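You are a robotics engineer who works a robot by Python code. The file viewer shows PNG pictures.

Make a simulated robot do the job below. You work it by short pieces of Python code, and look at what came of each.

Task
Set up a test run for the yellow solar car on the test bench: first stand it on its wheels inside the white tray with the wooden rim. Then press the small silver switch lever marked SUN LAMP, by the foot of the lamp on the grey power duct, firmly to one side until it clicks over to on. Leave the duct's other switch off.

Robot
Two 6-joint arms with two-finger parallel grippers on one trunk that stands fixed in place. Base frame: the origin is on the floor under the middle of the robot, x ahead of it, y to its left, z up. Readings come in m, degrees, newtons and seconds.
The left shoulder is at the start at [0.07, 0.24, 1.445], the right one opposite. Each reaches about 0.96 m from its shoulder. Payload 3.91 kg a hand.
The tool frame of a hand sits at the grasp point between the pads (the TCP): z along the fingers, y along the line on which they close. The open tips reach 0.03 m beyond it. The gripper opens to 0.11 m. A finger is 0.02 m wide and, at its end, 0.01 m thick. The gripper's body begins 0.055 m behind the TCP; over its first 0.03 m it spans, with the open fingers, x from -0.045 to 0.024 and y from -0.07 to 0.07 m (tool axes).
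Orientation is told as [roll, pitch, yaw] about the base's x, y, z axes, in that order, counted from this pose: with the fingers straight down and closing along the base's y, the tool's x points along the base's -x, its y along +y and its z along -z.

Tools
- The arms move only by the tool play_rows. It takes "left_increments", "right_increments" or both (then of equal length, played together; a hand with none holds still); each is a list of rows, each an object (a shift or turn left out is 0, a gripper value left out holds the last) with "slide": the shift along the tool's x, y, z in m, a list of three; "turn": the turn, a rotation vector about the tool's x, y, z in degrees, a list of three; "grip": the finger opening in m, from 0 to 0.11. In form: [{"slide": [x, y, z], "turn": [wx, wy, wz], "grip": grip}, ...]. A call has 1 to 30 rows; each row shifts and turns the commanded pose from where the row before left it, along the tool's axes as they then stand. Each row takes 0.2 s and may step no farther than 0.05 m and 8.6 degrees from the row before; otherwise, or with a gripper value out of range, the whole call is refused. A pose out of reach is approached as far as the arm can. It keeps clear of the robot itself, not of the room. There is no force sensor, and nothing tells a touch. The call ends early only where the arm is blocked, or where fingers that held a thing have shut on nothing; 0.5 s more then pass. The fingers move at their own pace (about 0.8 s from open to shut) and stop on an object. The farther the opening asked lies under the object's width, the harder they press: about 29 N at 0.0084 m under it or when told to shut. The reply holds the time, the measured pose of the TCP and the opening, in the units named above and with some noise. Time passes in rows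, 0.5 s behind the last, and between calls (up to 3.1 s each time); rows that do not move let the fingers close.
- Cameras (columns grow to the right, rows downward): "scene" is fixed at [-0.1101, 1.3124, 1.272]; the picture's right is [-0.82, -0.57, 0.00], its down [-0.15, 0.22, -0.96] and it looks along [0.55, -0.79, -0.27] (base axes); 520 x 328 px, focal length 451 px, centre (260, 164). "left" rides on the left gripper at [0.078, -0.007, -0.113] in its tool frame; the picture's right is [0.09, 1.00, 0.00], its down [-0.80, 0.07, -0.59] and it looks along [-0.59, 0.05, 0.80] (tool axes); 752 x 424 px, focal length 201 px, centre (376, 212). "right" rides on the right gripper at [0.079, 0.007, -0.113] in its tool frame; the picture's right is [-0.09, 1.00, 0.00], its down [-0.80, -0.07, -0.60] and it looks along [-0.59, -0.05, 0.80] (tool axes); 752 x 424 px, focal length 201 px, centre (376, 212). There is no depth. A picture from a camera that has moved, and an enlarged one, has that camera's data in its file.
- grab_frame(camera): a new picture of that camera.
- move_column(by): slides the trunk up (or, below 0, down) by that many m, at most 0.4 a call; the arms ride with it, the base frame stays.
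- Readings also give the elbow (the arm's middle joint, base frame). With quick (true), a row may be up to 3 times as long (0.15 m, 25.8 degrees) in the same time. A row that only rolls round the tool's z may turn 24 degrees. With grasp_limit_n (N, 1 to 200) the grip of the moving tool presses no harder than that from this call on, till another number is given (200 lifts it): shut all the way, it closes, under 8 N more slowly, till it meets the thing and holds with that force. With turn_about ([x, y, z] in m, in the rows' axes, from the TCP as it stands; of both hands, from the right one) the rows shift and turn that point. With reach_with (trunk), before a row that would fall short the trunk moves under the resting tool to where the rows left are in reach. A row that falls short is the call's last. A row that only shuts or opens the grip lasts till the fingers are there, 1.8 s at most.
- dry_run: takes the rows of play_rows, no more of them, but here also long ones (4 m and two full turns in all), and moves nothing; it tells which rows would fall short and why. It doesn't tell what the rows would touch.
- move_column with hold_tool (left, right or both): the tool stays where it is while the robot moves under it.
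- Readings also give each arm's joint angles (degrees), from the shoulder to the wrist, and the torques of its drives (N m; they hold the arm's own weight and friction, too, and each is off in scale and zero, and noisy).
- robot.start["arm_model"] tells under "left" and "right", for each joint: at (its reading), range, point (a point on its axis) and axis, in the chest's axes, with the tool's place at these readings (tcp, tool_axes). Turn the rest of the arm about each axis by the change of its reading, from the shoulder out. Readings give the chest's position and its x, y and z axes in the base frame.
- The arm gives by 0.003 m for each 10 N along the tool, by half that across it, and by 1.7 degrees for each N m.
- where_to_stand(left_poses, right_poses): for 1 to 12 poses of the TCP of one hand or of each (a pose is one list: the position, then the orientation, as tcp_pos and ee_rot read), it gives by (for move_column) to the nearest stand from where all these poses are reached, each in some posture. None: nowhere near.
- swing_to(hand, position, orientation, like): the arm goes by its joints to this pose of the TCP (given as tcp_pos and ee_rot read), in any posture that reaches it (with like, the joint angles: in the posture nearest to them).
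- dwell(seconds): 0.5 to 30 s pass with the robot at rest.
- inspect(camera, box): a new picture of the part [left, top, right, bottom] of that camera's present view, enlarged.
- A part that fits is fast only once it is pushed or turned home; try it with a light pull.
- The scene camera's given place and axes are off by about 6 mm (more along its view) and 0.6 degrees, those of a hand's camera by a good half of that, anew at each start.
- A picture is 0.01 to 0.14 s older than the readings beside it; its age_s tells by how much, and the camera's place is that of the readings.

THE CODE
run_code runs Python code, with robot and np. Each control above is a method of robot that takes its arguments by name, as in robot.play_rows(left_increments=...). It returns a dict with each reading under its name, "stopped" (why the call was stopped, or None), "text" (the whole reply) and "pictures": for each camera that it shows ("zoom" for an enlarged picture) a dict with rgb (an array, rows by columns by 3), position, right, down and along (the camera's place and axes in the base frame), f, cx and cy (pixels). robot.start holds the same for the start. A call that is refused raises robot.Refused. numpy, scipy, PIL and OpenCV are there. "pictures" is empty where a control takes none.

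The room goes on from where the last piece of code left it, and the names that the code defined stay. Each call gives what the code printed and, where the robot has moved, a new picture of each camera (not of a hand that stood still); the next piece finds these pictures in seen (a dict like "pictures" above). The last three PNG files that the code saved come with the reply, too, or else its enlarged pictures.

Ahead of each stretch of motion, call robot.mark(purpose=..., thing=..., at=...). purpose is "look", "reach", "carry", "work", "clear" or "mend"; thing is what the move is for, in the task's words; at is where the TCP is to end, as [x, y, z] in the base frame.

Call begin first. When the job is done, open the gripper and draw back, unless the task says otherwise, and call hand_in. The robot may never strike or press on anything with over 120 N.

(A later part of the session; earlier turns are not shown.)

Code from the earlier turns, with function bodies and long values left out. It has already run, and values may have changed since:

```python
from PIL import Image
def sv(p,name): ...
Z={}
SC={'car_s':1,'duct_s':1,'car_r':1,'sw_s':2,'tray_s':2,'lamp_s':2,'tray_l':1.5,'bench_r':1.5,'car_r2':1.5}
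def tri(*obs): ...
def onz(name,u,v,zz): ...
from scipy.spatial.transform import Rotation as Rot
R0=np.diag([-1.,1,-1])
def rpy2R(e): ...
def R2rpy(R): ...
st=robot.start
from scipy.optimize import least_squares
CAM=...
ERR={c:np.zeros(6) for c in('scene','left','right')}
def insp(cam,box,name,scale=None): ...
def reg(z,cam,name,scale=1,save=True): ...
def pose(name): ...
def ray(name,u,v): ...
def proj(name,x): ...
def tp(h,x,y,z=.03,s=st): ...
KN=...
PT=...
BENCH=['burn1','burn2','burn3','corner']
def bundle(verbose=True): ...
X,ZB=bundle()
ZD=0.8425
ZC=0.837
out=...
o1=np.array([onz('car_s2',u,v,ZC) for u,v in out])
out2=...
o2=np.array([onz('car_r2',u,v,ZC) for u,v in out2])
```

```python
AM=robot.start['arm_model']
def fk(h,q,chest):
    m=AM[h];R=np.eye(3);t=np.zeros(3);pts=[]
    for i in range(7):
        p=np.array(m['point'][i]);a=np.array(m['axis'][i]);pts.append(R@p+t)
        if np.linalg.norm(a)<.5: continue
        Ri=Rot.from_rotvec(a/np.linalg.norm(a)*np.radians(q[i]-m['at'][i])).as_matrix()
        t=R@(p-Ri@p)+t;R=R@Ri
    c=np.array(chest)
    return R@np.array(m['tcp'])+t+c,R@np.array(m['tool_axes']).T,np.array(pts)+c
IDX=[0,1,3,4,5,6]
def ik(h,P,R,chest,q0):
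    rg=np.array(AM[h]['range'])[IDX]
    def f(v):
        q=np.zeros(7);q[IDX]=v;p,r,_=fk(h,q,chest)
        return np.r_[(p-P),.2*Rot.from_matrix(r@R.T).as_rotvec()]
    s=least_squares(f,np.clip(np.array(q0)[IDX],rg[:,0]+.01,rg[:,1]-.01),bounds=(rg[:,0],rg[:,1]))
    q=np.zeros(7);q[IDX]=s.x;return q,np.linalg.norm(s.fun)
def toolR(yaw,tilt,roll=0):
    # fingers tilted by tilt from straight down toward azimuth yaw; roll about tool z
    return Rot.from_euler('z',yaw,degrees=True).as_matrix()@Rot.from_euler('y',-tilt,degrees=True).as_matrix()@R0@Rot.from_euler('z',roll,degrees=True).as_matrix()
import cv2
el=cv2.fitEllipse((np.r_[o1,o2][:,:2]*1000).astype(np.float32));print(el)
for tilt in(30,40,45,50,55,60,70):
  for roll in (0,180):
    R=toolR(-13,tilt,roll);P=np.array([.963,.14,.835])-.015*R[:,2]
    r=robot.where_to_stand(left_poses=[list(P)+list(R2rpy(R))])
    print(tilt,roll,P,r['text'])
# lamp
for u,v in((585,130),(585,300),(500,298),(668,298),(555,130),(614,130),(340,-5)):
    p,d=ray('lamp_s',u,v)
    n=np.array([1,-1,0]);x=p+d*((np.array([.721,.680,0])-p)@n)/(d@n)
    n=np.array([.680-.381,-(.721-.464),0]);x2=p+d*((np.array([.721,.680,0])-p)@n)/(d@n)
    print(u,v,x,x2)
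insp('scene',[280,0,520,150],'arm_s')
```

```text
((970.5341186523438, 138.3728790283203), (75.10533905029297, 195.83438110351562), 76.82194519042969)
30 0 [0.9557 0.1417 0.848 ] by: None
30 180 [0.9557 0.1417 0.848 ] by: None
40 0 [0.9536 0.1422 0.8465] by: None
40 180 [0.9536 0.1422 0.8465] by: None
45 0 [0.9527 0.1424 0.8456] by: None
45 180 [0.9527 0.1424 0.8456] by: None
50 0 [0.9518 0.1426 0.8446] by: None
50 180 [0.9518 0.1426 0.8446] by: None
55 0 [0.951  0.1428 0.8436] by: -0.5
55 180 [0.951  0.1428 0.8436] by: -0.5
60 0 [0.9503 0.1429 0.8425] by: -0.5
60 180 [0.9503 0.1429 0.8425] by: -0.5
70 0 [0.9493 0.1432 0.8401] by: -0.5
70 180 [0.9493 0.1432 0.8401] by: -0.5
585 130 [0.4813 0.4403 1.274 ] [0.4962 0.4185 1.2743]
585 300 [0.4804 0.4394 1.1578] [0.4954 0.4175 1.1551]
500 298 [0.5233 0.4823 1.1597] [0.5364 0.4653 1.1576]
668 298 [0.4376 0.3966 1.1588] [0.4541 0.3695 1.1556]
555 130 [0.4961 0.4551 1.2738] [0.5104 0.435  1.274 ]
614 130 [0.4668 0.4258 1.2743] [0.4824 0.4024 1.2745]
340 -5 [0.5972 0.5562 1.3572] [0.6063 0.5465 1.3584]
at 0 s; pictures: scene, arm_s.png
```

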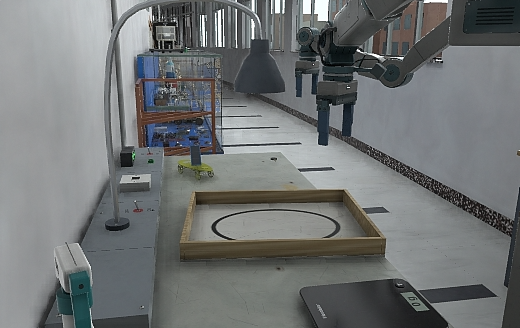

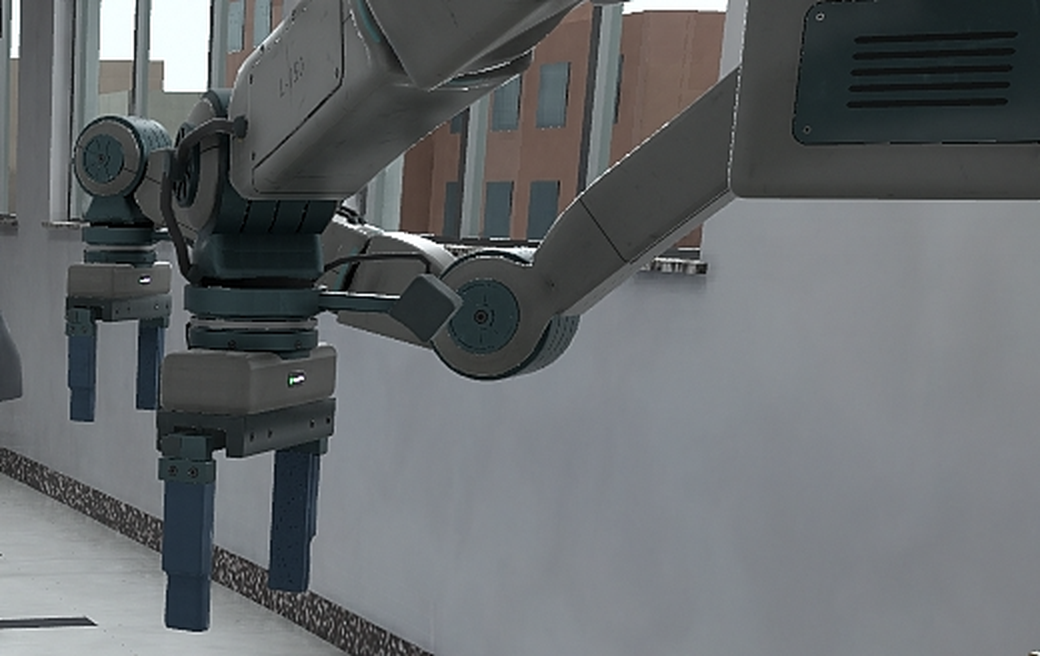

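```python
C0=np.array(st['chest position'])
for h in('left','right'): print(fk(h,st[h+'_joint angles'],C0)[0],st[h+'_tcp_pos'])
CAR=np.array([.9695,.1385,.835]);YAW=-13.2
for tilt in(45,50,55,60,65,70):
  for dz in(-.2,-.25,-.3,-.35,-.4):
    R=toolR(YAW,tilt,0);P=CAR-.015*R[:,2]
    q,e=ik('left',P,R,C0+[0,0,dz],[60,-5,0,30,0,-30,0])
    pts=fk('left',q,C0+[0,0,dz])[2]
    print(tilt,dz,q.round(0),round(e,4),'elbow',pts[3].round(3),'wrist',pts[5].round(3))
# hand outline in the tool frame, from the scene picture (plane y=tcp y)
P=np.array(st['left_tcp_pos']);R=rpy2R(st['left_ee_rot'])
for nm,u,v in(('cam far',462,300),('cam low',428,340),('cam top',428,273),('cam in',398,312),('ring',320,295),('ringL',183,295)):
    p,d=ray('arm_s',u,v);x=p+d*(P[1]-.007-p[1])/d[1];print(nm,R.T@(x-P))
p,d=ray('arm_s',735,197);print('chest low',[p+d*(y-p[1])/d[1] for y in(.1,.15,.2)])
```

```text
[0.3003 0.399  1.0924] [0.3005, 0.4003, 1.0883]
[ 0.7228 -0.2398  1.1071] [0.7247, -0.2387, 1.1027]
45 -0.2 [ 67.  -5.   0.   6.  10. -26. -16.] 0.0323 elbow [0.455 0.204 1.106] wrist [0.793 0.173 0.983]
45 -0.25 [ 71.  -5.   0.   6.   9. -31. -15.] 0.0178 elbow [0.463 0.204 1.081] wrist [0.808 0.172 0.98 ]
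45 -0.3 [ 74.  -5.   0.   6.   8. -35. -14.] 0.0065 elbow [0.47  0.204 1.058] wrist [0.821 0.172 0.979]
45 -0.35 [ 75.  -5.   0.  14.   7. -44. -12.] 0.0 elbow [0.47  0.203 1.008] wrist [0.828 0.172 0.98 ]
45 -0.4 [ 74.  -5.   0.  22.   6. -52. -11.] 0.0 elbow [0.47  0.202 0.957] wrist [0.828 0.172 0.98 ]
50 -0.2 [ 66.  -5.   0.   6.  14. -21. -20.] 0.0266 elbow [0.453 0.205 1.1  ] wrist [0.788 0.175 0.971]
50 -0.25 [ 70.  -5.   0.   6.  12. -26. -18.] 0.0111 elbow [0.461 0.205 1.075] wrist [0.804 0.175 0.967]
50 -0.3 [ 70.  -5.   0.  13.  10. -34. -15.] 0.0 elbow [0.463 0.205 1.029] wrist [0.817 0.174 0.967]
50 -0.35 [ 68.  -5.   0.  26.   8. -45. -12.] 0.0 elbow [0.457 0.204 0.962] wrist [0.817 0.174 0.967]
50 -0.4 [ 69.  -5.   0.  31.   7. -51. -11.] 0.0 elbow [0.46  0.203 0.921] wrist [0.817 0.174 0.967]
55 -0.2 [ 65.  -5.   0.   6.  20. -16. -26.] 0.0224 elbow [0.45  0.206 1.093] wrist [0.783 0.177 0.958]
55 -0.25 [ 69.  -5.   0.   6.  18. -21. -23.] 0.0056 elbow [0.459 0.206 1.067] wrist [0.8   0.177 0.953]
55 -0.3 [ 64.  -5.   0.  23.  11. -33. -16.] 0.0 elbow [0.448 0.205 0.989] wrist [0.806 0.177 0.953]
55 -0.35 [ 64.  -5.   0.  32.   9. -42. -13.] 0.0 elbow [0.447 0.204 0.935] wrist [0.806 0.177 0.953]
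55 -0.4 [ 65.  -5.   0.  37.   8. -48. -12.] 0.0 elbow [0.451 0.203 0.895] wrist [0.806 0.177 0.953]
60 -0.2 [ 64.  -5.   0.   6.  33. -12. -38.] 0.0197 elbow [0.447 0.207 1.085] wrist [0.778 0.179 0.944]
60 -0.25 [ 67.  -5.   0.   6.  27. -16. -32.] 0.0017 elbow [0.456 0.207 1.059] wrist [0.795 0.179 0.938]
60 -0.3 [ 61.  -5.   0.  28.  14. -30. -18.] 0.0 elbow [0.438 0.206 0.966] wrist [0.797 0.179 0.938]
60 -0.35 [ 61.  -5.   0.  36.  11. -38. -15.] 0.0 elbow [0.438 0.205 0.915] wrist [0.797 0.179 0.938]
60 -0.4 [ 62.  -5.   0.  41.   9. -44. -13.] 0.0 elbow [0.442 0.204 0.875] wrist [0.797 0.179 0.938]
65 -0.2 [ 63.  -4.   0.   6.  58.  -8. -64.] 0.0187 elbow [0.444 0.208 1.078] wrist [0.771 0.181 0.929]
65 -0.25 [ 64.  -4.   0.  10.  38. -12. -43.] 0.0 elbow [0.449 0.208 1.038] wrist [0.789 0.181 0.922]
65 -0.3 [ 58.  -5.   0.  30.  18. -25. -22.] 0.0 elbow [0.43  0.207 0.95 ] wrist [0.789 0.181 0.922]
65 -0.35 [ 58.  -5.   0.  38.  13. -33. -17.] 0.0 elbow [0.43  0.206 0.9  ] wrist [0.789 0.181 0.922]
65 -0.4 [ 60.  -5.   0.  43.  11. -39. -15.] 0.0 elbow [0.434 0.205 0.859] wrist [0.789 0.181 0.922]
70 -0.2 [  61.   -4.    0.    6.  100.   -8. -106.] 0.0194 elbow [0.44  0.209 1.07 ] wrist [0.765 0.182 0.915]
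70 -0.25 [ 63.  -4.   0.  11.  65.  -9. -69.] 0.0 elbow [0.444 0.209 1.027] wrist [0.782 0.183 0.905]
70 -0.3 [ 57.  -4.   0.  31.  24. -20. -28.] 0.0 elbow [0.424 0.208 0.939] wrist [0.782 0.183 0.905]
70 -0.35 [ 56.  -5.   0.  40.  17. -28. -21.] 0.0 elbow [0.423 0.206 0.887] wrist [0.782 0.183 0.905]
70 -0.4 [ 58.  -5.   0.  45.  14. -34. -17.] 0.0 elbow [0.427 0.205 0.845] wrist [0.782 0.183 0.905]
cam far [ 0.1009 -0.0072 -0.1292]
cam low [ 0.0859 -0.0072 -0.1099]
cam top [ 0.0834 -0.0072 -0.141 ]
cam in [ 0.0701 -0.0072 -0.1224]
ring [ 0.0298 -0.0072 -0.1289]
ringL [-0.0446 -0.0072 -0.1262]
chest low [array([0.1478, 0.1   , 1.2659]), array([0.1369, 0.15  , 1.2658]), array([0.1259, 0.2   , 1.2658])]
at 0 s; pictures: none, as the robot has not moved
```

```python
from scipy.spatial.transform import Slerp
from math import comb
def bez(cp,t):
    cp=np.array(cp,float);n=len(cp)-1
    return sum(comb(n,i)*t**i*(1-t)**(n-i)*cp[i] for i in range(n+1))
def ease(n): 
    t=np.arange(1,n+1)/n;return (1-np.cos(np.pi*t))/2
def rows_from(P,R,poses,grips=None):
    rows=[]
    for i,(p,r) in enumerate(poses):
        row={'slide':(R.T@(p-P)).tolist(),'turn':np.degrees(Rot.from_matrix(R.T@r).as_rotvec()).tolist()}
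        if grips is not None and grips[i] is not None: row['grip']=float(grips[i])
        rows.append(row);P,R=p,r
    return rows
def cur(s,h): return np.array(s[h+'_tcp_pos']),rpy2R(s[h+'_ee_rot'])
LAMP=np.array([.485,.433])
def lampd(x):
    r=np.linalg.norm(x[:2]-LAMP)
    zs=np.array([1.157,1.18,1.2,1.22,1.24,1.274,1.3,1.33]);rs=np.array([.061,.059,.052,.04,.022,.022,.01,.01])
    return min(np.hypot(np.maximum(r-rs,0),x[2]-zs))
HP=[np.array([x,y,z]) for x in(-.045,.024) for y in(-.075,0,.075) for z in(-.055,-.1)]+[np.array([x,y,.03]) for x in(-.01,.01) for y in(-.065,.065)]+[np.array([x,y,z]) for x,z in((.101,-.129),(.086,-.11)) for y in(-.03,.02)]
def check(h,poses,chest,q0,every=1):
    q=np.array(q0,float)
    for i,(p,r) in enumerate(poses):
        qn,e=ik(h,p,r,chest,q);dq=np.abs(qn-q).max();q=qn;pts=fk(h,q,chest)[2]
        arm=[pts[1]+(pts[3]-pts[1])*t for t in np.linspace(0,1,10)]+[pts[3]+(pts[5]-pts[3])*t for t in np.linspace(0,1,10)]
        if i%every==0 or i==len(poses)-1:
            print(i,p.round(3),q[IDX].round(0),'dq%.0f e%.4f'%(dq,e),'elb',pts[3].round(2),'lamp arm %.3f hand %.3f'%(min(lampd(a) for a in arm)-.06,min(lampd(p+r@a) for a in HP)))
    return q
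TILT=52;DZ=-.31
RG=toolR(YAW,TILT);PG=CAR-.014*RG[:,2]
PRE=PG+np.array([-.06*np.cos(np.radians(YAW)),-.06*np.sin(np.radians(YAW)),.10])
print(PG,PRE)
P0,Rl0=cur(st,'left');Pe=PRE-[0,0,DZ]
N=26
ts=ease(N)
posesL=[(bez([P0,[.36,.27,1.09],[.50,.19,1.14],Pe],t),toolR(YAW*t,TILT*t)) for t in ts]
q1=check('left',posesL,C0,st['left_joint angles'])
Pr,Rr=cur(st,'right')
tr=np.r_[ease(12),np.ones(N-12)]
posesR=[(Pr+np.array([-.15,-.05,0])*t,Rr) for t in tr]
check('right',posesR[:12],C0,st['right_joint angles'],3)
rl=rows_from(P0,Rl0,posesL);rr=rows_from(Pr,Rr,posesR)
print(max(np.linalg.norm(r['slide']) for r in rl))
print(robot.dry_run(left_increments=rl,right_increments=rr)['text'])
check('left',[(PRE+(PG-PRE)*t,RG) for t in np.linspace(0,1,4)],C0+[0,0,DZ],q1)
```

```text
[0.9588 0.141  0.8436] [0.9003 0.1547 0.9436]
0 [0.301 0.399 1.088] [-29.  78. 136.  60. -78.  46.] dq4 e0.0000 elb [0.05 0.64 1.36] lamp arm 0.097 hand 0.083
1 [0.303 0.395 1.088] [-27.  74. 137.  59. -82.  45.] dq4 e0.0000 elb [0.04 0.63 1.34] lamp arm 0.097 hand 0.082
2 [0.307 0.388 1.089] [-25.  69. 137.  57. -87.  43.] dq5 e0.0000 elb [0.03 0.62 1.3 ] lamp arm 0.098 hand 0.078
3 [0.312 0.378 1.089] [-22.  63. 138.  54. -92.  41.] dq6 e0.0000 elb [0.02 0.6  1.26] lamp arm 0.100 hand 0.072
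4 [0.318 0.367 1.09 ] [-19.  56. 139.  51. -97.  38.] dq6 e0.0000 elb [0.02 0.58 1.22] lamp arm 0.102 hand 0.065
5 [0.327 0.354 1.091] [ -16.   49.  139.   46. -102.   34.] dq7 e0.0000 elb [0.02 0.55 1.18] lamp arm 0.105 hand 0.057
6 [0.338 0.339 1.093] [ -13.   42.  140.   41. -107.   30.] dq7 e0.0000 elb [0.02 0.52 1.15] lamp arm 0.108 hand 0.049
7 [0.352 0.323 1.096] [ -10.   35.  140.   36. -111.   25.] dq7 e0.0000 elb [0.04 0.48 1.11] lamp arm 0.111 hand 0.042
8 [0.369 0.306 1.1  ] [  -7.   28.  139.   29. -113.   20.] dq7 e0.0000 elb [0.05 0.43 1.08] lamp arm 0.114 hand 0.037
9 [0.389 0.29  1.106] [  -4.   21.  139.   23. -115.   14.] dq7 e0.0002 elb [0.07 0.39 1.06] lamp arm 0.116 hand 0.036
10 [0.413 0.273 1.112] [  -1.   15.  137.   17. -115.    8.] dq6 e0.0010 elb [0.09 0.34 1.05] lamp arm 0.118 hand 0.038
11 [0.441 0.257 1.12 ] [   3.    9.  135.   11. -115.    2.] dq6 e0.0000 elb [0.11 0.3  1.04] lamp arm 0.120 hand 0.046
12 [0.473 0.242 1.129] [   6.    4.  132.    7. -113.   -2.] dq5 e0.0000 elb [0.14 0.27 1.04] lamp arm 0.120 hand 0.062
13 [0.508 0.228 1.139] [  10.    0.  129.    4. -110.   -5.] dq4 e0.0000 elb [0.16 0.24 1.05] lamp arm 0.121 hand 0.067
14 [0.547 0.215 1.151] [  14.   -3.  124.    2. -107.   -7.] dq5 e0.0000 elb [0.19 0.22 1.06] lamp arm 0.123 hand 0.080
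15 [0.588 0.203 1.163] [  19.   -4.  119.    1. -103.   -8.] dq5 e0.0000 elb [0.22 0.21 1.07] lamp arm 0.123 hand 0.102
16 [0.631 0.193 1.176] [ 23.  -5. 113.   1. -99.  -9.] dq6 e0.0000 elb [0.25 0.2  1.08] lamp arm 0.124 hand 0.127
17 [0.676 0.184 1.189] [ 28.  -6. 106.   1. -94.  -9.] dq7 e0.0000 elb [0.28 0.2  1.1 ] lamp arm 0.123 hand 0.150
18 [0.719 0.176 1.202] [ 33.  -6.  99.   2. -89.  -9.] dq7 e0.0000 elb [0.31 0.2  1.12] lamp arm 0.123 hand 0.168
19 [0.761 0.17  1.214] [ 38.  -6.  91.   3. -84.  -9.] dq8 e0.0000 elb [0.34 0.2  1.14] lamp arm 0.123 hand 0.191
20 [0.8   0.165 1.225] [ 42.  -6.  84.   3. -79.  -9.] dq8 e0.0000 elb [0.36 0.2  1.16] lamp arm 0.122 hand 0.216
21 [0.834 0.161 1.235] [ 46.  -5.  76.   4. -75.  -9.] dq7 e0.0000 elb [0.38 0.2  1.18] lamp arm 0.121 hand 0.240
22 [0.862 0.158 1.243] [ 50.  -5.  70.   5. -70. -10.] dq7 e0.0000 elb [0.4 0.2 1.2] lamp arm 0.122 hand 0.262
23 [0.883 0.156 1.249] [ 53.  -5.  64.   6. -67. -10.] dq5 e0.0000 elb [0.41 0.2  1.22] lamp arm 0.123 hand 0.278
24 [0.896 0.155 1.252] [ 55.  -5.  61.   6. -65. -10.] dq4 e0.0000 elb [0.42 0.21 1.23] lamp arm 0.124 hand 0.289
25 [0.9   0.155 1.254] [ 56.  -5.  59.   6. -64. -11.] dq1 e0.0000 elb [0.42 0.21 1.23] lamp arm 0.125 hand 0.292
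0 [ 0.722 -0.24   1.103] [  46.   -0.   66.   -0. -112.    0.] dq0 e0.0000 elb [ 0.38 -0.24  1.18] lamp arm 0.554 hand 0.573
3 [ 0.687 -0.251  1.103] [  41.    1.   75.    1. -115.   -0.] dq4 e0.0057 elb [ 0.35 -0.25  1.15] lamp arm 0.563 hand 0.574
6 [ 0.63  -0.27   1.103] [  31.    4.   90.    4. -115.    0.] dq5 e0.0279 elb [ 0.3  -0.27  1.11] lamp arm 0.585 hand 0.579
9 [ 0.585 -0.285  1.103] [  24.    9.  101.   11. -115.    3.] dq3 e0.0394 elb [ 0.25 -0.3   1.08] lamp arm 0.611 hand 0.587
11 [ 0.575 -0.289  1.103] [  22.   10.  103.   13. -115.    4.] dq1 e0.0412 elb [ 0.24 -0.31  1.08] lamp arm 0.618 hand 0.589
0.046892875671981596
right hand would fall short: row 4, 5, 6, 7, 8, 9, 10, 11 (row 4: joint 5 at its end (1 is at the shoulder); short by 0.01 m and 0.0 degrees; no clear posture reaches the last pose from here; it does with the tool turned by [11.0, -11.0, 0.0] degrees about the base axes; with reach_with the robot looks for a place from which the rows are in reach)
0 [0.9   0.155 0.944] [ 56.  -5.  59.   6. -64. -11.] dq0 e0.0000 elb [0.42 0.21 0.92] lamp arm 0.195 hand 0.353
1 [0.92 0.15 0.91] [ 57.  -5.  51.   7. -57. -11.] dq9 e0.0000 elb [0.43 0.21 0.93] lamp arm 0.204 hand 0.388
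2 [0.939 0.146 0.877] [ 60.  -5.  39.   7. -49. -12.] dq11 e0.0000 elb [0.44 0.2  0.95] lamp arm 0.195 hand 0.423
3 [0.959 0.141 0.844] [ 67.  -5.  20.  10. -36. -15.] dq19 e0.0000 elb [0.46 0.2  1.  ] lamp arm 0.167 hand 0.459
at 0 s; pictures: scene
```

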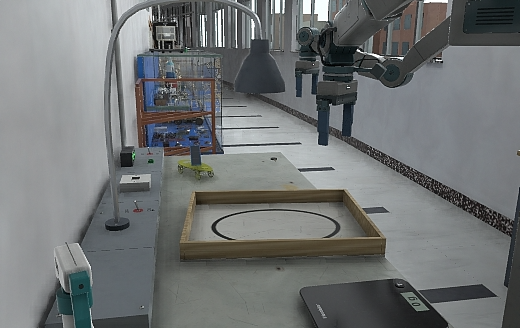

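```python
PRE=PG+np.array([-.04*np.cos(np.radians(YAW)),-.04*np.sin(np.radians(YAW)),.085]);Pe=PRE-[0,0,DZ]
N=28
cp=[P0,[.30,.22,1.08],[.42,.13,1.12],Pe]
tt=np.linspace(0,1,400);cv=np.array([bez(cp,t) for t in tt]);sl=np.r_[0,np.cumsum(np.linalg.norm(np.diff(cv,axis=0),axis=1))]
mix=.5*sl/sl[-1]+.5*tt
ts=np.interp(ease(N),mix,tt)
posesL=[(bez(cp,t),toolR(YAW*t,TILT*(1-(1-t)**2))) for t in ts]
LAMP=np.array([.50,.41])
q1=check('left',posesL,C0,st['left_joint angles'],2)
LAMP=np.array([.485,.433])
tr=np.r_[ease(14),np.ones(N-14)]
posesR=[(Pr+np.array([-.13,-.07,0])*t,toolR(0,25*t)) for t in tr]
check('right',posesR[:14],C0,st['right_joint angles'],3)
rl=rows_from(P0,Rl0,posesL);rr=rows_from(Pr,Rr,posesR)
print(max(np.linalg.norm(r['slide']) for r in rl),max(np.linalg.norm(r['turn']) for r in rl))
print(robot.dry_run(left_increments=rl,right_increments=rr)['text'])
check('left',[(PRE+(PG-PRE)*t,RG) for t in np.linspace(0,1,4)],C0+[0,0,DZ],q1)
print(robot.dry_run(left_increments=rl+rows_from(Pe,RG,[(PG-[0,0,DZ],RG),(PG-[0,0,DZ]+[.005,0,0],RG)]))['text'])
```

```text
0 [0.3   0.398 1.088] [-30.  78. 137.  60. -77.  47.] dq3 e0.0000 elb [0.05 0.64 1.36] lamp arm 0.108 hand 0.095
2 [0.301 0.383 1.088] [-27.  70. 139.  55. -83.  45.] dq5 e0.0000 elb [0.03 0.63 1.32] lamp arm 0.118 hand 0.100
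4 [0.304 0.353 1.087] [-24.  57. 143.  45. -92.  40.] dq8 e0.0000 elb [-0.    0.58  1.23] lamp arm 0.136 hand 0.099
6 [0.313 0.313 1.089] [-20.  38. 144.  32. -99.  29.] dq10 e0.0106 elb [-0.02  0.49  1.14] lamp arm 0.147 hand 0.097
8 [0.336 0.268 1.094] [ -17.   17.  144.   16. -101.   11.] dq11 e0.0187 elb [-0.02  0.36  1.07] lamp arm 0.158 hand 0.097
10 [0.378 0.226 1.104] [-15.  -2. 144.   2. -96.  -6.] dq9 e0.0064 elb [-0.01  0.23  1.04] lamp arm 0.176 hand 0.095
12 [0.441 0.192 1.121] [ -8. -12. 139.  -4. -91. -15.] dq4 e0.0000 elb [0.04 0.15 1.05] lamp arm 0.169 hand 0.094
14 [0.521 0.169 1.141] [  2. -15. 130.  -5. -88. -16.] dq5 e0.0000 elb [0.11 0.13 1.05] lamp arm 0.150 hand 0.099
16 [0.608 0.156 1.163] [ 14. -13. 118.  -4. -84. -14.] dq6 e0.0000 elb [0.19 0.15 1.06] lamp arm 0.140 hand 0.113
18 [0.696 0.149 1.185] [ 25. -11. 104.  -1. -80. -11.] dq7 e0.0000 elb [0.26 0.16 1.09] lamp arm 0.130 hand 0.155
20 [0.777 0.147 1.204] [ 36.  -8.  89.   1. -75. -10.] dq8 e0.0000 elb [0.33 0.18 1.13] lamp arm 0.118 hand 0.185
22 [0.844 0.148 1.221] [ 46.  -6.  74.   4. -69. -10.] dq7 e0.0000 elb [0.38 0.19 1.18] lamp arm 0.109 hand 0.225
24 [0.892 0.149 1.232] [ 53.  -5.  61.   5. -63. -10.] dq6 e0.0000 elb [0.41 0.2  1.22] lamp arm 0.107 hand 0.259
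26 [0.917 0.15  1.238] [ 58.  -5.  53.   6. -59. -11.] dq3 e0.0000 elb [0.43 0.2  1.25] lamp arm 0.109 hand 0.278
27 [0.92  0.15  1.239] [ 58.  -5.  52.   7. -59. -11.] dq1 e0.0000 elb [0.43 0.2  1.25] lamp arm 0.110 hand 0.281
0 [ 0.723 -0.24   1.103] [  46.   -0.   66.   -0. -112.    0.] dq1 e0.0000 elb [ 0.38 -0.24  1.18] lamp arm 0.554 hand 0.574
3 [ 0.7   -0.252  1.103] [  41.    1.   76.    1. -112.   -0.] dq4 e0.0000 elb [ 0.35 -0.25  1.15] lamp arm 0.564 hand 0.577
6 [ 0.66  -0.274  1.103] [  32.    4.   91.    4. -110.    0.] dq5 e0.0000 elb [ 0.3  -0.27  1.11] lamp arm 0.587 hand 0.585
9 [ 0.619 -0.296  1.103] [  24.    9.  103.    9. -106.    2.] dq3 e0.0000 elb [ 0.25 -0.3   1.08] lamp arm 0.614 hand 0.598
12 [ 0.596 -0.308  1.103] [  19.   12.  109.   13. -103.    4.] dq1 e0.0000 elb [ 0.22 -0.33  1.07] lamp arm 0.628 hand 0.607
13 [ 0.595 -0.309  1.103] [  18.   13.  109.   13. -102.    4.] dq0 e0.0000 elb [ 0.22 -0.33  1.07] lamp arm 0.629 hand 0.608
0.046142573276377497 4.460089124448495
left hand would fall short: row 6, 7, 8, 9 (row 6: joint 3 at its end (1 is at the shoulder); short by 0.009 m and 2.0 degrees; another posture of the arm reaches the last pose; with reach_with the robot looks for a place from which the rows are in reach)
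0 [0.92  0.15  0.929] [ 58.  -5.  52.   7. -59. -11.] dq0 e0.0000 elb [0.43 0.2  0.94] lamp arm 0.197 hand 0.376
1 [0.933 0.147 0.9  ] [ 60.  -5.  44.   7. -53. -12.] dq7 e0.0000 elb [0.43 0.2  0.95] lamp arm 0.198 hand 0.403
2 [0.946 0.144 0.872] [ 62.  -5.  35.   8. -46. -13.] dq9 e0.0000 elb [0.44 0.2  0.96] lamp arm 0.188 hand 0.431
3 [0.959 0.141 0.844] [ 67.  -5.  20.  10. -36. -15.] dq15 e0.0000 elb [0.46 0.2  1.  ] lamp arm 0.167 hand 0.459
left hand would fall short: row 6, 7, 8, 9, 10, 11, 12, 14, 15, 16, 17, 18, 19 (row 6: joint 3 at its end (1 is at the shoulder); short by 0.009 m and 2.0 degrees; another posture of the arm reaches the last pose; with reach_with the robot looks for a place from which the rows are in reach)
at 0 s; pictures: scene
```

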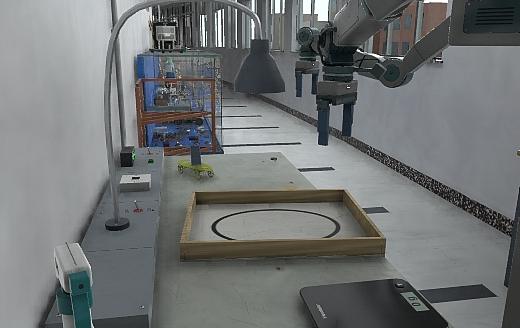

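```python
def param(cp,N,w=.5):
    tt=np.linspace(0,1,400);cv=np.array([bez(cp,t) for t in tt]);sl=np.r_[0,np.cumsum(np.linalg.norm(np.diff(cv,axis=0),axis=1))]
    return np.interp(ease(N),w*sl/sl[-1]+(1-w)*tt,tt)
cp=[P0,[.32,.26,1.02],[.48,.17,1.08],Pe]
ts=param(cp,N)
posesL=[(bez(cp,t),toolR(YAW*t,TILT*(1-(1-t)**1.5))) for t in ts]
LAMP=np.array([.50,.41])
q1=check('left',posesL,C0,st['left_joint angles'],2)
LAMP=np.array([.485,.433])
rl=rows_from(P0,Rl0,posesL)
print(max(np.linalg.norm(r['slide']) for r in rl),max(np.linalg.norm(r['turn']) for r in rl))
print(robot.dry_run(left_increments=rl,right_increments=rr)['text'])
print(robot.dry_run(left_increments=rl+rows_from(Pe,RG,[(PG-[0,0,DZ],RG),(PG-[0,0,DZ]+[.005,0,0],RG)]))['text'])
```

```text
0 [0.301 0.399 1.088] [-30.  78. 136.  60. -78.  46.] dq4 e0.0000 elb [0.05 0.64 1.36] lamp arm 0.108 hand 0.095
2 [0.303 0.386 1.082] [-26.  68. 138.  55. -85.  43.] dq6 e0.0000 elb [0.02 0.62 1.3 ] lamp arm 0.111 hand 0.097
4 [0.31  0.361 1.072] [-23.  54. 139.  45. -93.  37.] dq7 e0.0000 elb [-0.    0.57  1.22] lamp arm 0.118 hand 0.095
6 [0.326 0.328 1.063] [-20.  38. 140.  32. -98.  26.] dq8 e0.0000 elb [-0.02  0.49  1.14] lamp arm 0.126 hand 0.084
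8 [0.357 0.29  1.061] [-17.  22. 140.  19. -99.  13.] dq8 e0.0000 elb [-0.02  0.39  1.08] lamp arm 0.130 hand 0.070
10 [0.406 0.254 1.067] [-11.   8. 137.   9. -96.   1.] dq6 e0.0000 elb [0.01 0.3  1.04] lamp arm 0.125 hand 0.054
12 [0.472 0.222 1.084] [ -4.  -1. 131.   3. -92.  -6.] dq4 e0.0000 elb [0.06 0.23 1.04] lamp arm 0.113 hand 0.054
14 [0.549 0.197 1.108] [  6.  -6. 123.   1. -88. -10.] dq5 e0.0000 elb [0.13 0.2  1.04] lamp arm 0.104 hand 0.068
16 [0.632 0.179 1.136] [ 16.  -7. 112.   1. -84. -10.] dq6 e0.0000 elb [0.2  0.19 1.06] lamp arm 0.107 hand 0.095
18 [0.714 0.167 1.165] [ 27.  -7. 100.   2. -79. -10.] dq7 e0.0000 elb [0.27 0.19 1.09] lamp arm 0.107 hand 0.141
20 [0.789 0.159 1.191] [ 37.  -6.  86.   3. -73. -10.] dq7 e0.0000 elb [0.33 0.19 1.13] lamp arm 0.104 hand 0.180
22 [0.85  0.154 1.214] [ 46.  -6.  72.   4. -68. -10.] dq7 e0.0000 elb [0.38 0.2  1.18] lamp arm 0.103 hand 0.224
24 [0.894 0.151 1.229] [ 53.  -5.  60.   6. -63. -10.] dq6 e0.0000 elb [0.41 0.2  1.22] lamp arm 0.105 hand 0.259
26 [0.917 0.15  1.238] [ 58.  -5.  53.   6. -59. -11.] dq3 e0.0000 elb [0.43 0.2  1.25] lamp arm 0.109 hand 0.278
27 [0.92  0.15  1.239] [ 58.  -5.  52.   7. -59. -11.] dq1 e0.0000 elb [0.43 0.2  1.25] lamp arm 0.110 hand 0.281
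0.04498745324816947 3.8784662140669077
every row is in reach
every row is in reach
at 0 s; pictures: scene
```

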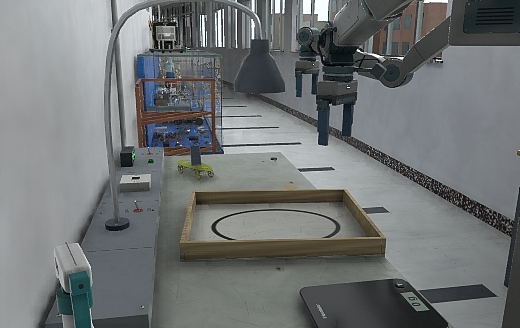

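```python
C1=C0+[0,0,DZ]
TC=np.array([.4645,.381])
for yaw,c in((-13,TC),(10,TC),(20,TC),(38.5,TC),(10,TC+[.03,-.02])):
    R=toolR(yaw,TILT);P=np.r_[c,.842]-.014*R[:,2]
    q=check('left',[(P,R)],C1,[-10,30,0,130,10,-80,10])
    q=check('left',[(P+[0,0,.07],R)],C1,q)
for tilt in(10,15,20,25,30):
    R=toolR(45,tilt);P=np.array([.785,.60,.862])-.03*R[:,2]
    q=check('left',[(P,R)],C1,[60,30,0,40,10,-80,10])
```

```text
0 [0.454 0.383 0.851] [-36.  90. 134.   6. -34.  78.] dq68 e0.0031 elb [0.09 0.65 1.13] lamp arm 0.162 hand 0.210
0 [0.454 0.383 0.921] [-22.  90. 139.  26. -45.  65.] dq20 e0.0246 elb [0.09 0.65 1.13] lamp arm 0.101 hand 0.140
0 [0.454 0.379 0.851] [-16.  48. 139.  12. -71.  47.] dq37 e0.0000 elb [0.02 0.55 0.87] lamp arm 0.172 hand 0.212
0 [0.454 0.379 0.921] [ -9.  61. 144.  22. -78.  56.] dq12 e0.0006 elb [0.06 0.6  0.94] lamp arm 0.120 hand 0.144
0 [0.454 0.377 0.851] [-11.  35. 139.   3. -82.  43.] dq33 e0.0000 elb [0.03 0.48 0.8 ] lamp arm 0.176 hand 0.214
0 [0.454 0.377 0.921] [ -1.  42. 144.  12. -94.  46.] dq12 e0.0040 elb [0.09 0.52 0.83] lamp arm 0.122 hand 0.146
0 [0.456 0.374 0.851] [ -4.  15. 138. -19. -94.  37.] dq29 e0.0000 elb [0.07 0.35 0.74] lamp arm 0.182 hand 0.216
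0 [0.456 0.374 0.921] [   7.   18.  143.  -16. -108.   32.] dq14 e0.0000 elb [0.14 0.36 0.75] lamp arm 0.132 hand 0.149
0 [0.484 0.359 0.851] [ -7.  35. 136.  11. -77.  33.] dq23 e0.0000 elb [0.05 0.47 0.8 ] lamp arm 0.163 hand 0.209
0 [0.484 0.359 0.921] [  2.  41. 141.  19. -88.  38.] dq11 e0.0000 elb [0.1  0.51 0.83] lamp arm 0.108 hand 0.139
0 [0.781 0.596 0.892] [ 75.  26.  19.   3. -87.  20.] dq21 e0.0000 elb [0.43 0.42 1.06] lamp arm 0.030 hand 0.220
0 [0.78  0.595 0.891] [ 67.  26.  34.   5. -89.  22.] dq12 e0.0000 elb [0.42 0.42 1.01] lamp arm 0.061 hand 0.221
0 [0.778 0.593 0.89 ] [ 62.  27.  43.   4. -89.  24.] dq14 e0.0000 elb [0.4  0.42 0.98] lamp arm 0.077 hand 0.225
0 [0.776 0.591 0.889] [ 58.  27.  50.   4. -87.  25.] dq15 e0.0000 elb [0.39 0.42 0.96] lamp arm 0.087 hand 0.231
0 [0.774 0.589 0.888] [ 54.  27.  55.   2. -85.  27.] dq17 e0.0000 elb [0.38 0.42 0.94] lamp arm 0.097 hand 0.239
at 0 s; pictures: none, as the robot has not moved
```

```python
robot.mark(purpose='reach',thing='yellow solar car',at=PG.tolist())
s=robot.play_rows(left_increments=rl,right_increments=rr)
print(s['text'])
print(Pe,R2rpy(RG))
```

```text
time: 6.8
left_tcp_pos: [0.917, 0.15, 1.2402]
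left_ee_rot: [0.2, -51.7, -13.0]
left_width: 0.11
left_joint angles: [57.9, -5.0, 0.0, 54.1, 5.7, -60.9, -10.3]
left_joint torques: [27.66, -2.47, 0.18, 9.32, 0.07, 0.67, -0.06]
left_elbow: [0.4263, 0.2047, 1.2458]
right_tcp_pos: [0.5929, -0.3092, 1.1027]
right_ee_rot: [0.2, -24.9, -0.1]
right_width: 0.11
right_joint angles: [18.2, 13.2, 0.0, 110.4, 13.6, -102.9, 4.8]
right_joint torques: [18.9, 4.41, -1.18, 5.71, 0.15, 0.57, 0.24]
right_elbow: [0.2132, -0.333, 1.0724]
left joints allow a turn about the tool's z of: [160.0, -180.0]
right joints allow a turn about the tool's z of: [160.0, -170.0]
trunk travel left (down, up): [-0.94, 0.0]
chest position: [0.0051, -0.0, 1.4428]
chest axes: [[1.0, 0.0, -0.0035], [0.0, 1.0, 0.0005], [0.0035, -0.0005, 1.0]]
[0.9198 0.1502 1.2386] [ -0.  -52.  -13.2]
at 7 s; pictures: scene, right, left
```

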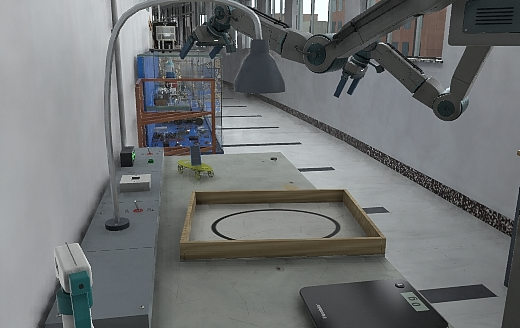

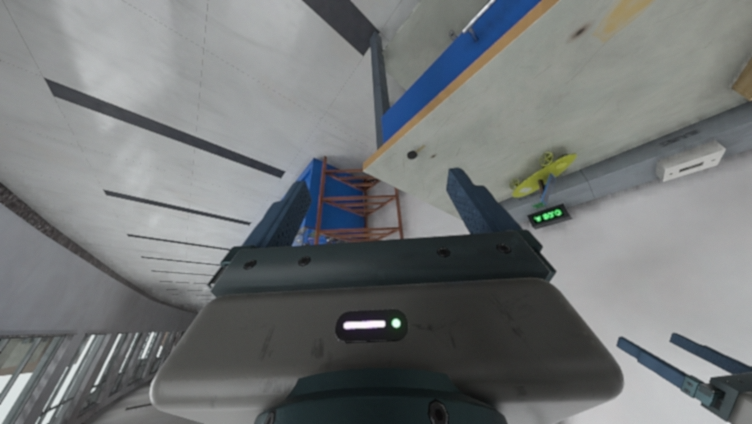

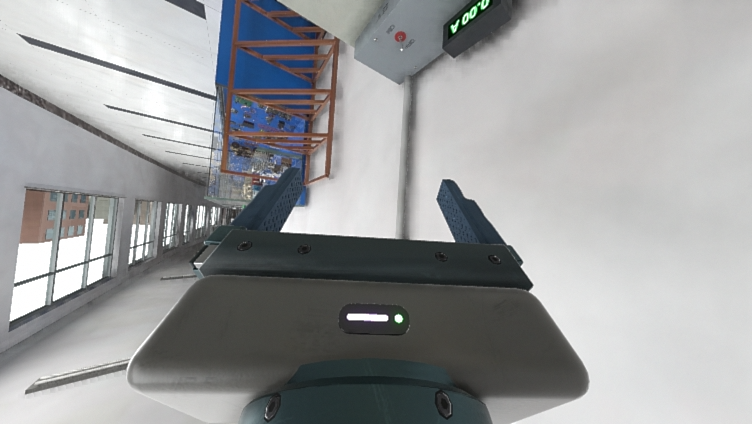

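```python
s1=s
insp('right',[490,135,615,215],'car_r3')
insp('scene',[180,0,400,100],'arm_s2')
insp('right',[630,40,752,200],'duct_r3')
for k in('gear','pTL','pTR','pBL','pBR','hubFL','seam'): print(k,proj('car_r3',X[k]))
print(proj('arm_s2',s['left_elbow']),proj('arm_s2',np.array(s['left_elbow'])-[0,0,.05]))
```

```text
gear [637.2785 241.4342]
pTL [518.4143 549.9848]
pTR [484.684  521.6114]
pBL [596.4792 338.1689]
pBR [562.975  301.2377]
hubFL [514.3977 186.4168]
seam [849.8906 366.5562]
[698.5204 246.0267] [694.1213 337.7639]
at 7 s; pictures: car_r3.png, arm_s2.png, duct_r3.png
```

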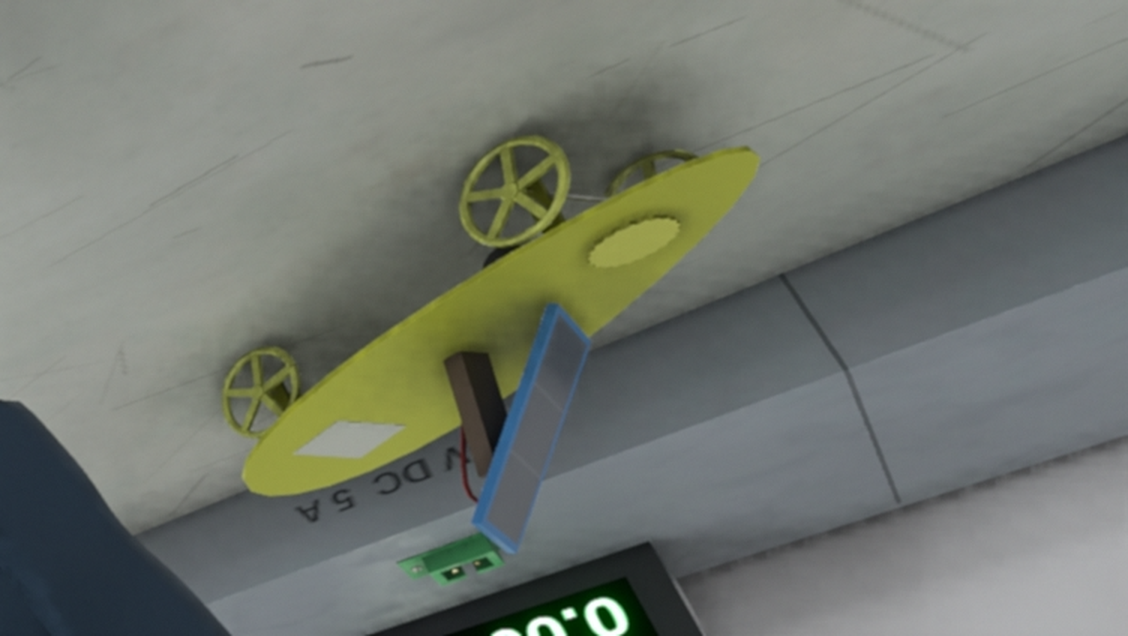

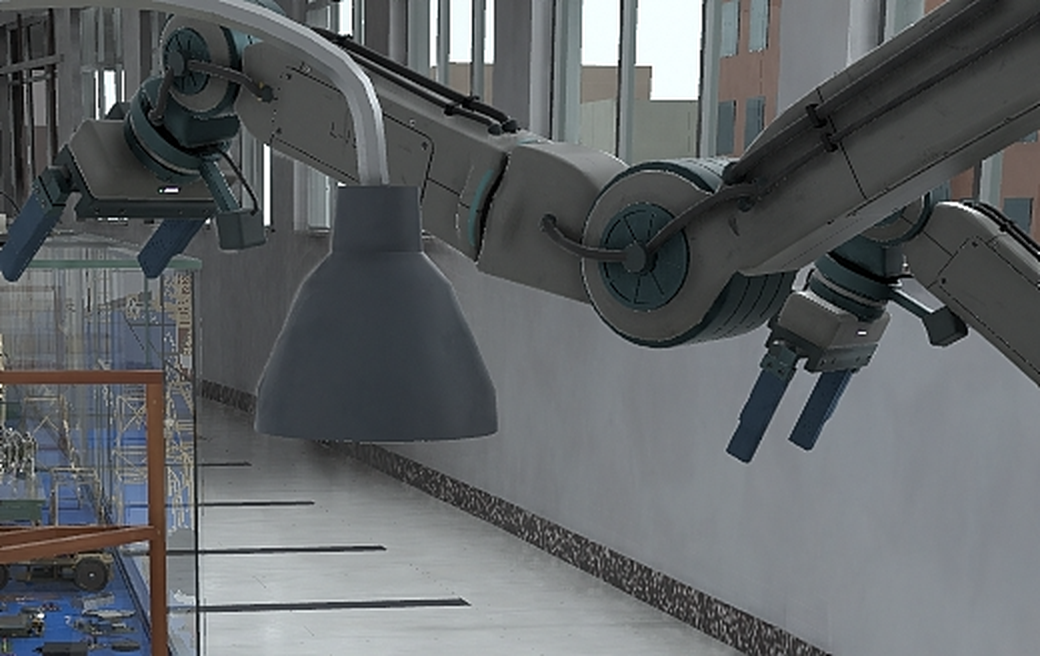

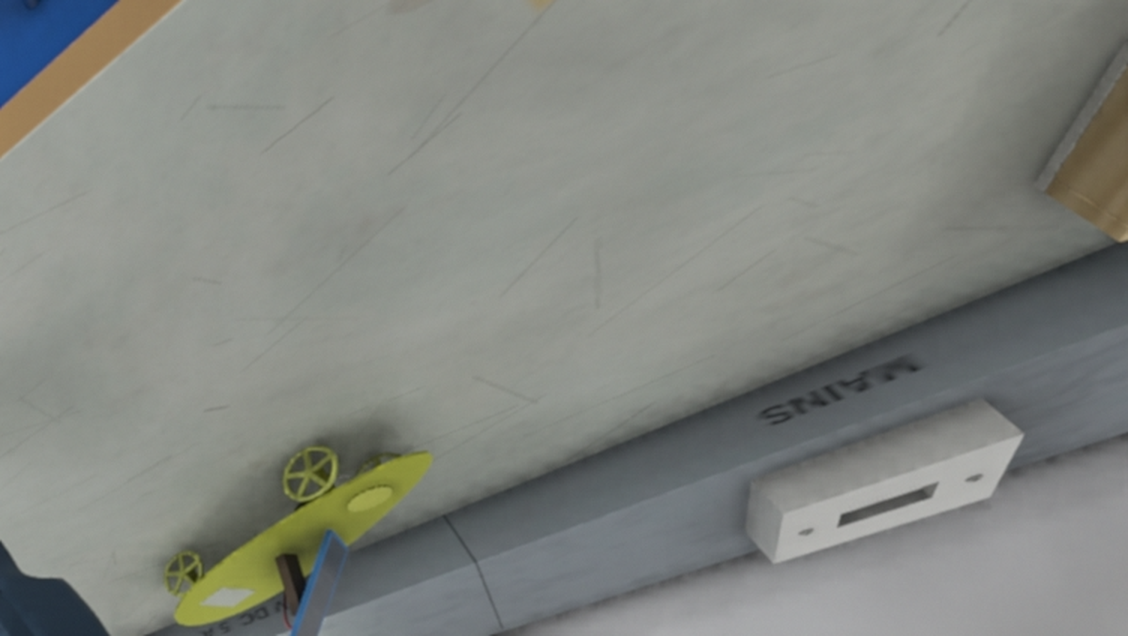

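```python
robot.mark(purpose='reach',thing='yellow solar car',at=PG.tolist())
s=robot.move_column(by=DZ)
print(s['text']);s2=s
insp('left',[240,0,500,200],'car_l4')
insp('scene',[150,100,260,190],'car_s4')
for k in('gear','pTL','pTR','pBL','pBR','hubFL','seam'): print(k,proj('car_l4',X[k]))
```

```text
time: 11.0
left_tcp_pos: [0.9164, 0.1512, 0.9325]
left_ee_rot: [0.2, -51.7, -13.0]
left_width: 0.11
left_joint angles: [58.1, -5.0, 0.0, 53.8, 5.8, -60.8, -10.3]
left_joint torques: [28.04, -2.38, -0.13, 8.16, 0.01, 0.73, -0.05]
left_elbow: [0.427, 0.2045, 0.9338]
right_tcp_pos: [0.5919, -0.3088, 0.7928]
right_ee_rot: [0.2, -25.1, -0.1]
right_width: 0.11
right_joint angles: [18.3, 13.3, 0.0, 110.3, 13.7, -102.9, 4.8]
right_joint torques: [18.37, 5.0, -0.72, 6.23, 0.22, 0.75, 0.06]
right_elbow: [0.2131, -0.3344, 0.7636]
trunk travel left (down, up): [-0.63, 0.31]
chest position: [0.0044, -0.0003, 1.1335]
chest axes: [[1.0, 0.0, -0.0035], [0.0, 1.0, 0.0005], [0.0035, -0.0005, 1.0]]
gear [607.6958 211.242 ]
pTL [585.9015 592.8766]
pTR [488.1749 578.2879]
pBL [691.4103 351.0782]
pBR [580.3399 302.8522]
hubFL [477.215   98.3889]
seam [1071.0847  396.2514]
at 11 s; pictures: scene, right, left, car_l4.png, car_s4.png
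```

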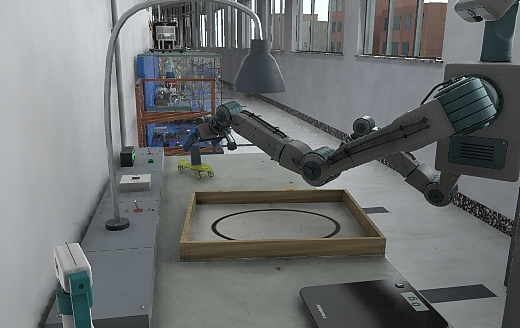

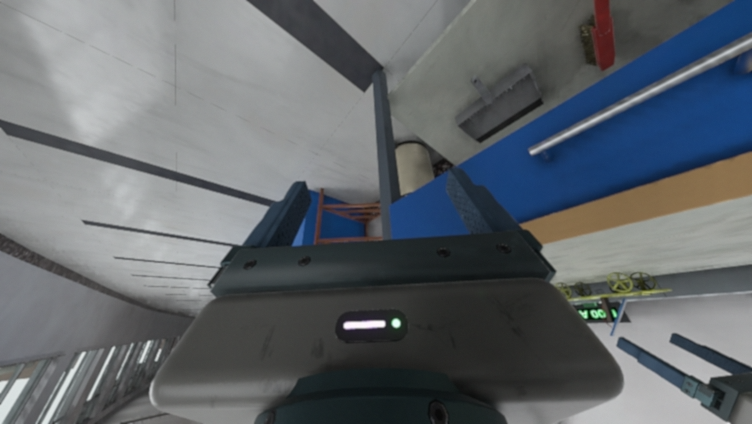

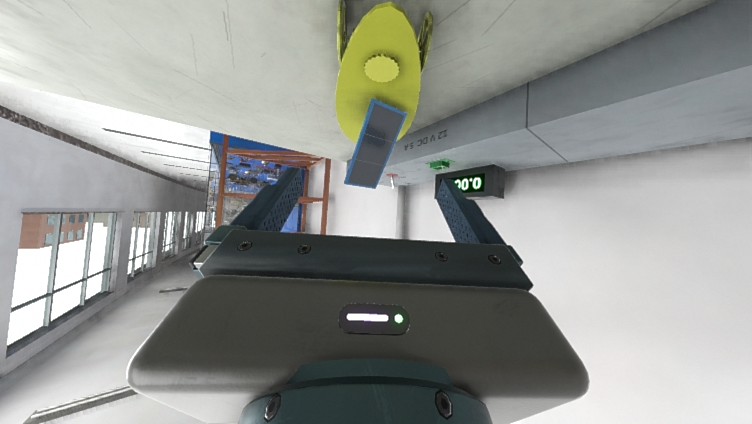

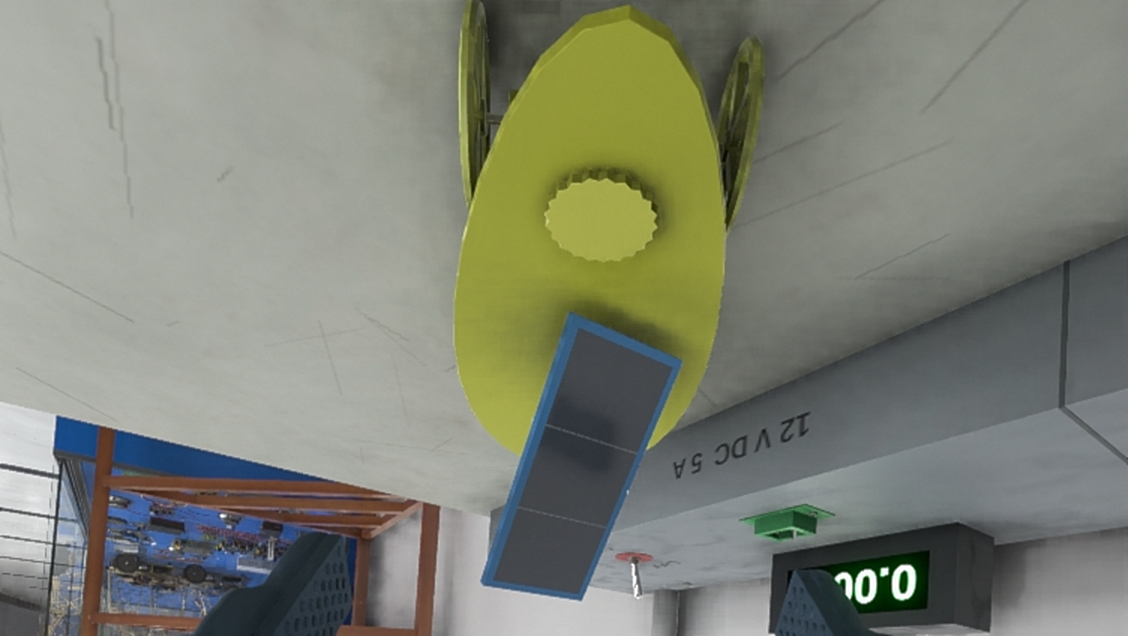

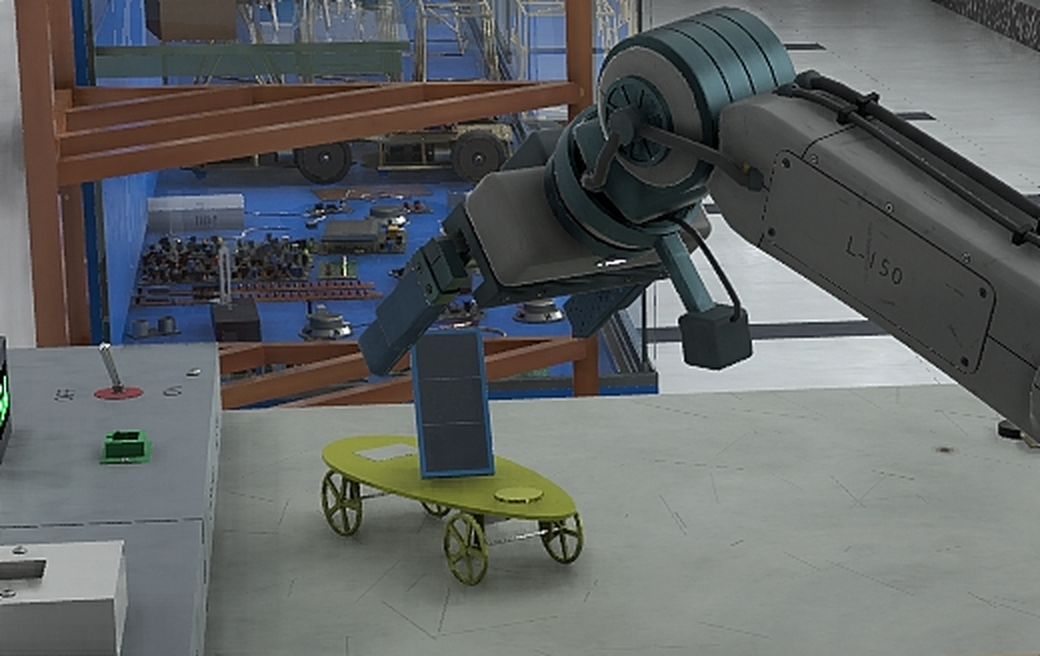

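```python
PT['gear']+=[('car_r3',635,243),('car_l4',601,220)]
PT['pTL']+=[('car_r3',514,553),('car_l4',582,600)]
PT['pTR']+=[('car_r3',482,526),('car_l4',484,585)]
PT['pBL']+=[('car_r3',591,341),('car_l4',682,361)]
PT['pBR']+=[('car_r3',559,306),('car_l4',572,315)]
PT['hubFL']+=[('car_r3',512,192)]
PT['seam']+=[('car_r3',846,370),('car_l4',1062,406)]
PT['sockFR']+=[('duct_r3',783,511)]
PT['sockFL']+=[('duct_r3',774,562)]
PT['sockNR']=[('duct_r3',1023,434),('duct_s2',564,477)]
PT['sockNL']=[('duct_r3',990,497),('duct_s2',262,490)]
PT['sw2tip']=[('car_l4',639,596),('duct_s2',550,128),('car_s4',104,348)]
PT['sw2base']=[('car_l4',634,557),('duct_s2',570,190),('car_s4',118,393)]
X,ZB=bundle()
out3=[(630,19),(666,44),(694,92),(713,152),(724,230),(720,310),(700,385),(670,432),(515,453),(475,415),(455,345),(459,270),(476,200),(510,125),(550,66),(588,30)]
for zc in(.836,.837,.838):
    oo=[np.array([onz(n,u,v,zc) for u,v in o]) for n,o in(('car_s2',out),('car_r2',out2),('car_l4',out3))]
    print(zc,[np.round(np.hstack(cv2.fitEllipse((o[:,:2]*1000).astype(np.float32))),1) for o in oo])
print(fk('left',s['left_joint angles'],s['chest position'])[0])
```

```text
cost 14.228581262962269 bench 0.8011621228482684
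scene [0.0097 0.0074 0.0068] [ 0.5915  0.2605 -0.2962]
left [ 0.0024  0.0003 -0.0004] [-0.1962  0.2182  0.1769]
right [-0.0008 -0.0004  0.0019] [-0.1181  0.1049  0.2154]
burn1 [0.343  0.5616 0.8012] [[1.0, 0.6], [0.1, 1.0], [0.2, 0.8]]
burn2 [0.6383 0.0094 0.8012] [[0.5, 0.5], [0.2, 0.4]]
burn3 [ 0.8774 -0.1699  0.8012] [[1.4, 0.7], [0.7, 0.5], [0.1, 0.8]]
corner [ 0.9101 -0.3562  0.8011] [[1.8, -0.2], [0.6, 0.8]]
trNR [0.1765 0.3781 0.8467] [[0.4, -0.0], [0.1, 0.3]]
trFR [0.3972 0.0999 0.847 ] [[0.8, 0.2], [0.3, 0.9]]
gear [0.909  0.152  0.8423] [[0.6, 1.1], [0.5, 0.1], [-0.1, -0.3], [0.1, 1.1]]
pTL [0.9902 0.1381 0.9091] [[-0.4, 0.1], [0.1, 1.2], [1.6, -1.0], [-1.4, -0.5]]
pTR [0.9666 0.1121 0.9095] [[-0.5, 0.1], [0.3, 1.0], [0.3, -2.5], [-1.0, 0.4]]
pBL [0.9565 0.1688 0.8468] [[1.1, -0.0], [-1.2, 3.8], [0.6, 0.0], [1.6, -0.6]]
pBR [0.9327 0.1421 0.8472] [[-0.2, -1.9], [-1.7, -0.1], [-0.0, -1.5], [1.0, -1.1]]
hubFL [0.9067 0.1228 0.818 ] [[-0.8, -1.1], [-0.9, -1.6], [-0.3, -2.7]]
seam [0.9902 0.2806 0.8454] [[0.4, -0.2], [-0.1, 2.3], [-0.4, -0.8], [0.6, -0.4]]
sockFR [0.9186 0.391  0.8729] [[0.1, 0.3], [-0.4, -0.9], [0.5, 2.1]]
sockFL [0.978  0.4505 0.8733] [[0.2, 0.5], [0.2, 0.4], [0.1, 1.3]]
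sockNR [0.8597 0.45   0.8726] [[-0.2, -0.9], [-0.1, -0.3]]
sockNL [0.9187 0.5097 0.873 ] [[-0.1, -0.6], [-0.1, -0.2]]
sw2tip [1.2127 0.1379 0.8712] [[0.2, -0.8], [-0.1, -0.0], [0.2, -0.5]]
sw2base [1.2089 0.1332 0.8461] [[-0.0, 0.0], [-0.3, 0.3], [0.5, -0.5]]
[[-1.0, 1.2], [-2.0, 2.5], [1.5, -1.0], [1.1, -1.1], [-1.7, 0.5], [-0.9, 0.9], [-0.0, 0.2], [-0.5, 0.1], [-1.8, -0.0], [-0.7, -0.5], [0.5, 0.6], [-0.5, -0.2], [-0.9, 0.9], [0.0, -1.6], [1.4, 0.9], [-0.6, -2.4]]
0.836 [array([978.8, 127.3,  74.8, 197.9,  76. ]), array([979.4, 138.8,  75.7, 210.9,  76.6]), array([984.5, 134.6,  77.8, 215.4,  76.9])]
0.837 [array([976.2, 130. ,  74.6, 197.5,  76. ]), array([978.5, 137.8,  75.5, 210.3,  76.6]), array([982.5, 135. ,  77.1, 213.3,  76.9])]
0.838 [array([973.7, 132.8,  74.4, 197. ,  76. ]), array([977.7, 136.8,  75.3, 209.8,  76.6]), array([980.6, 135.4,  76.3, 211.3,  76.9])]
[0.9149 0.1492 0.9368]
at 11 s; pictures: none, as the robot has not moved
```

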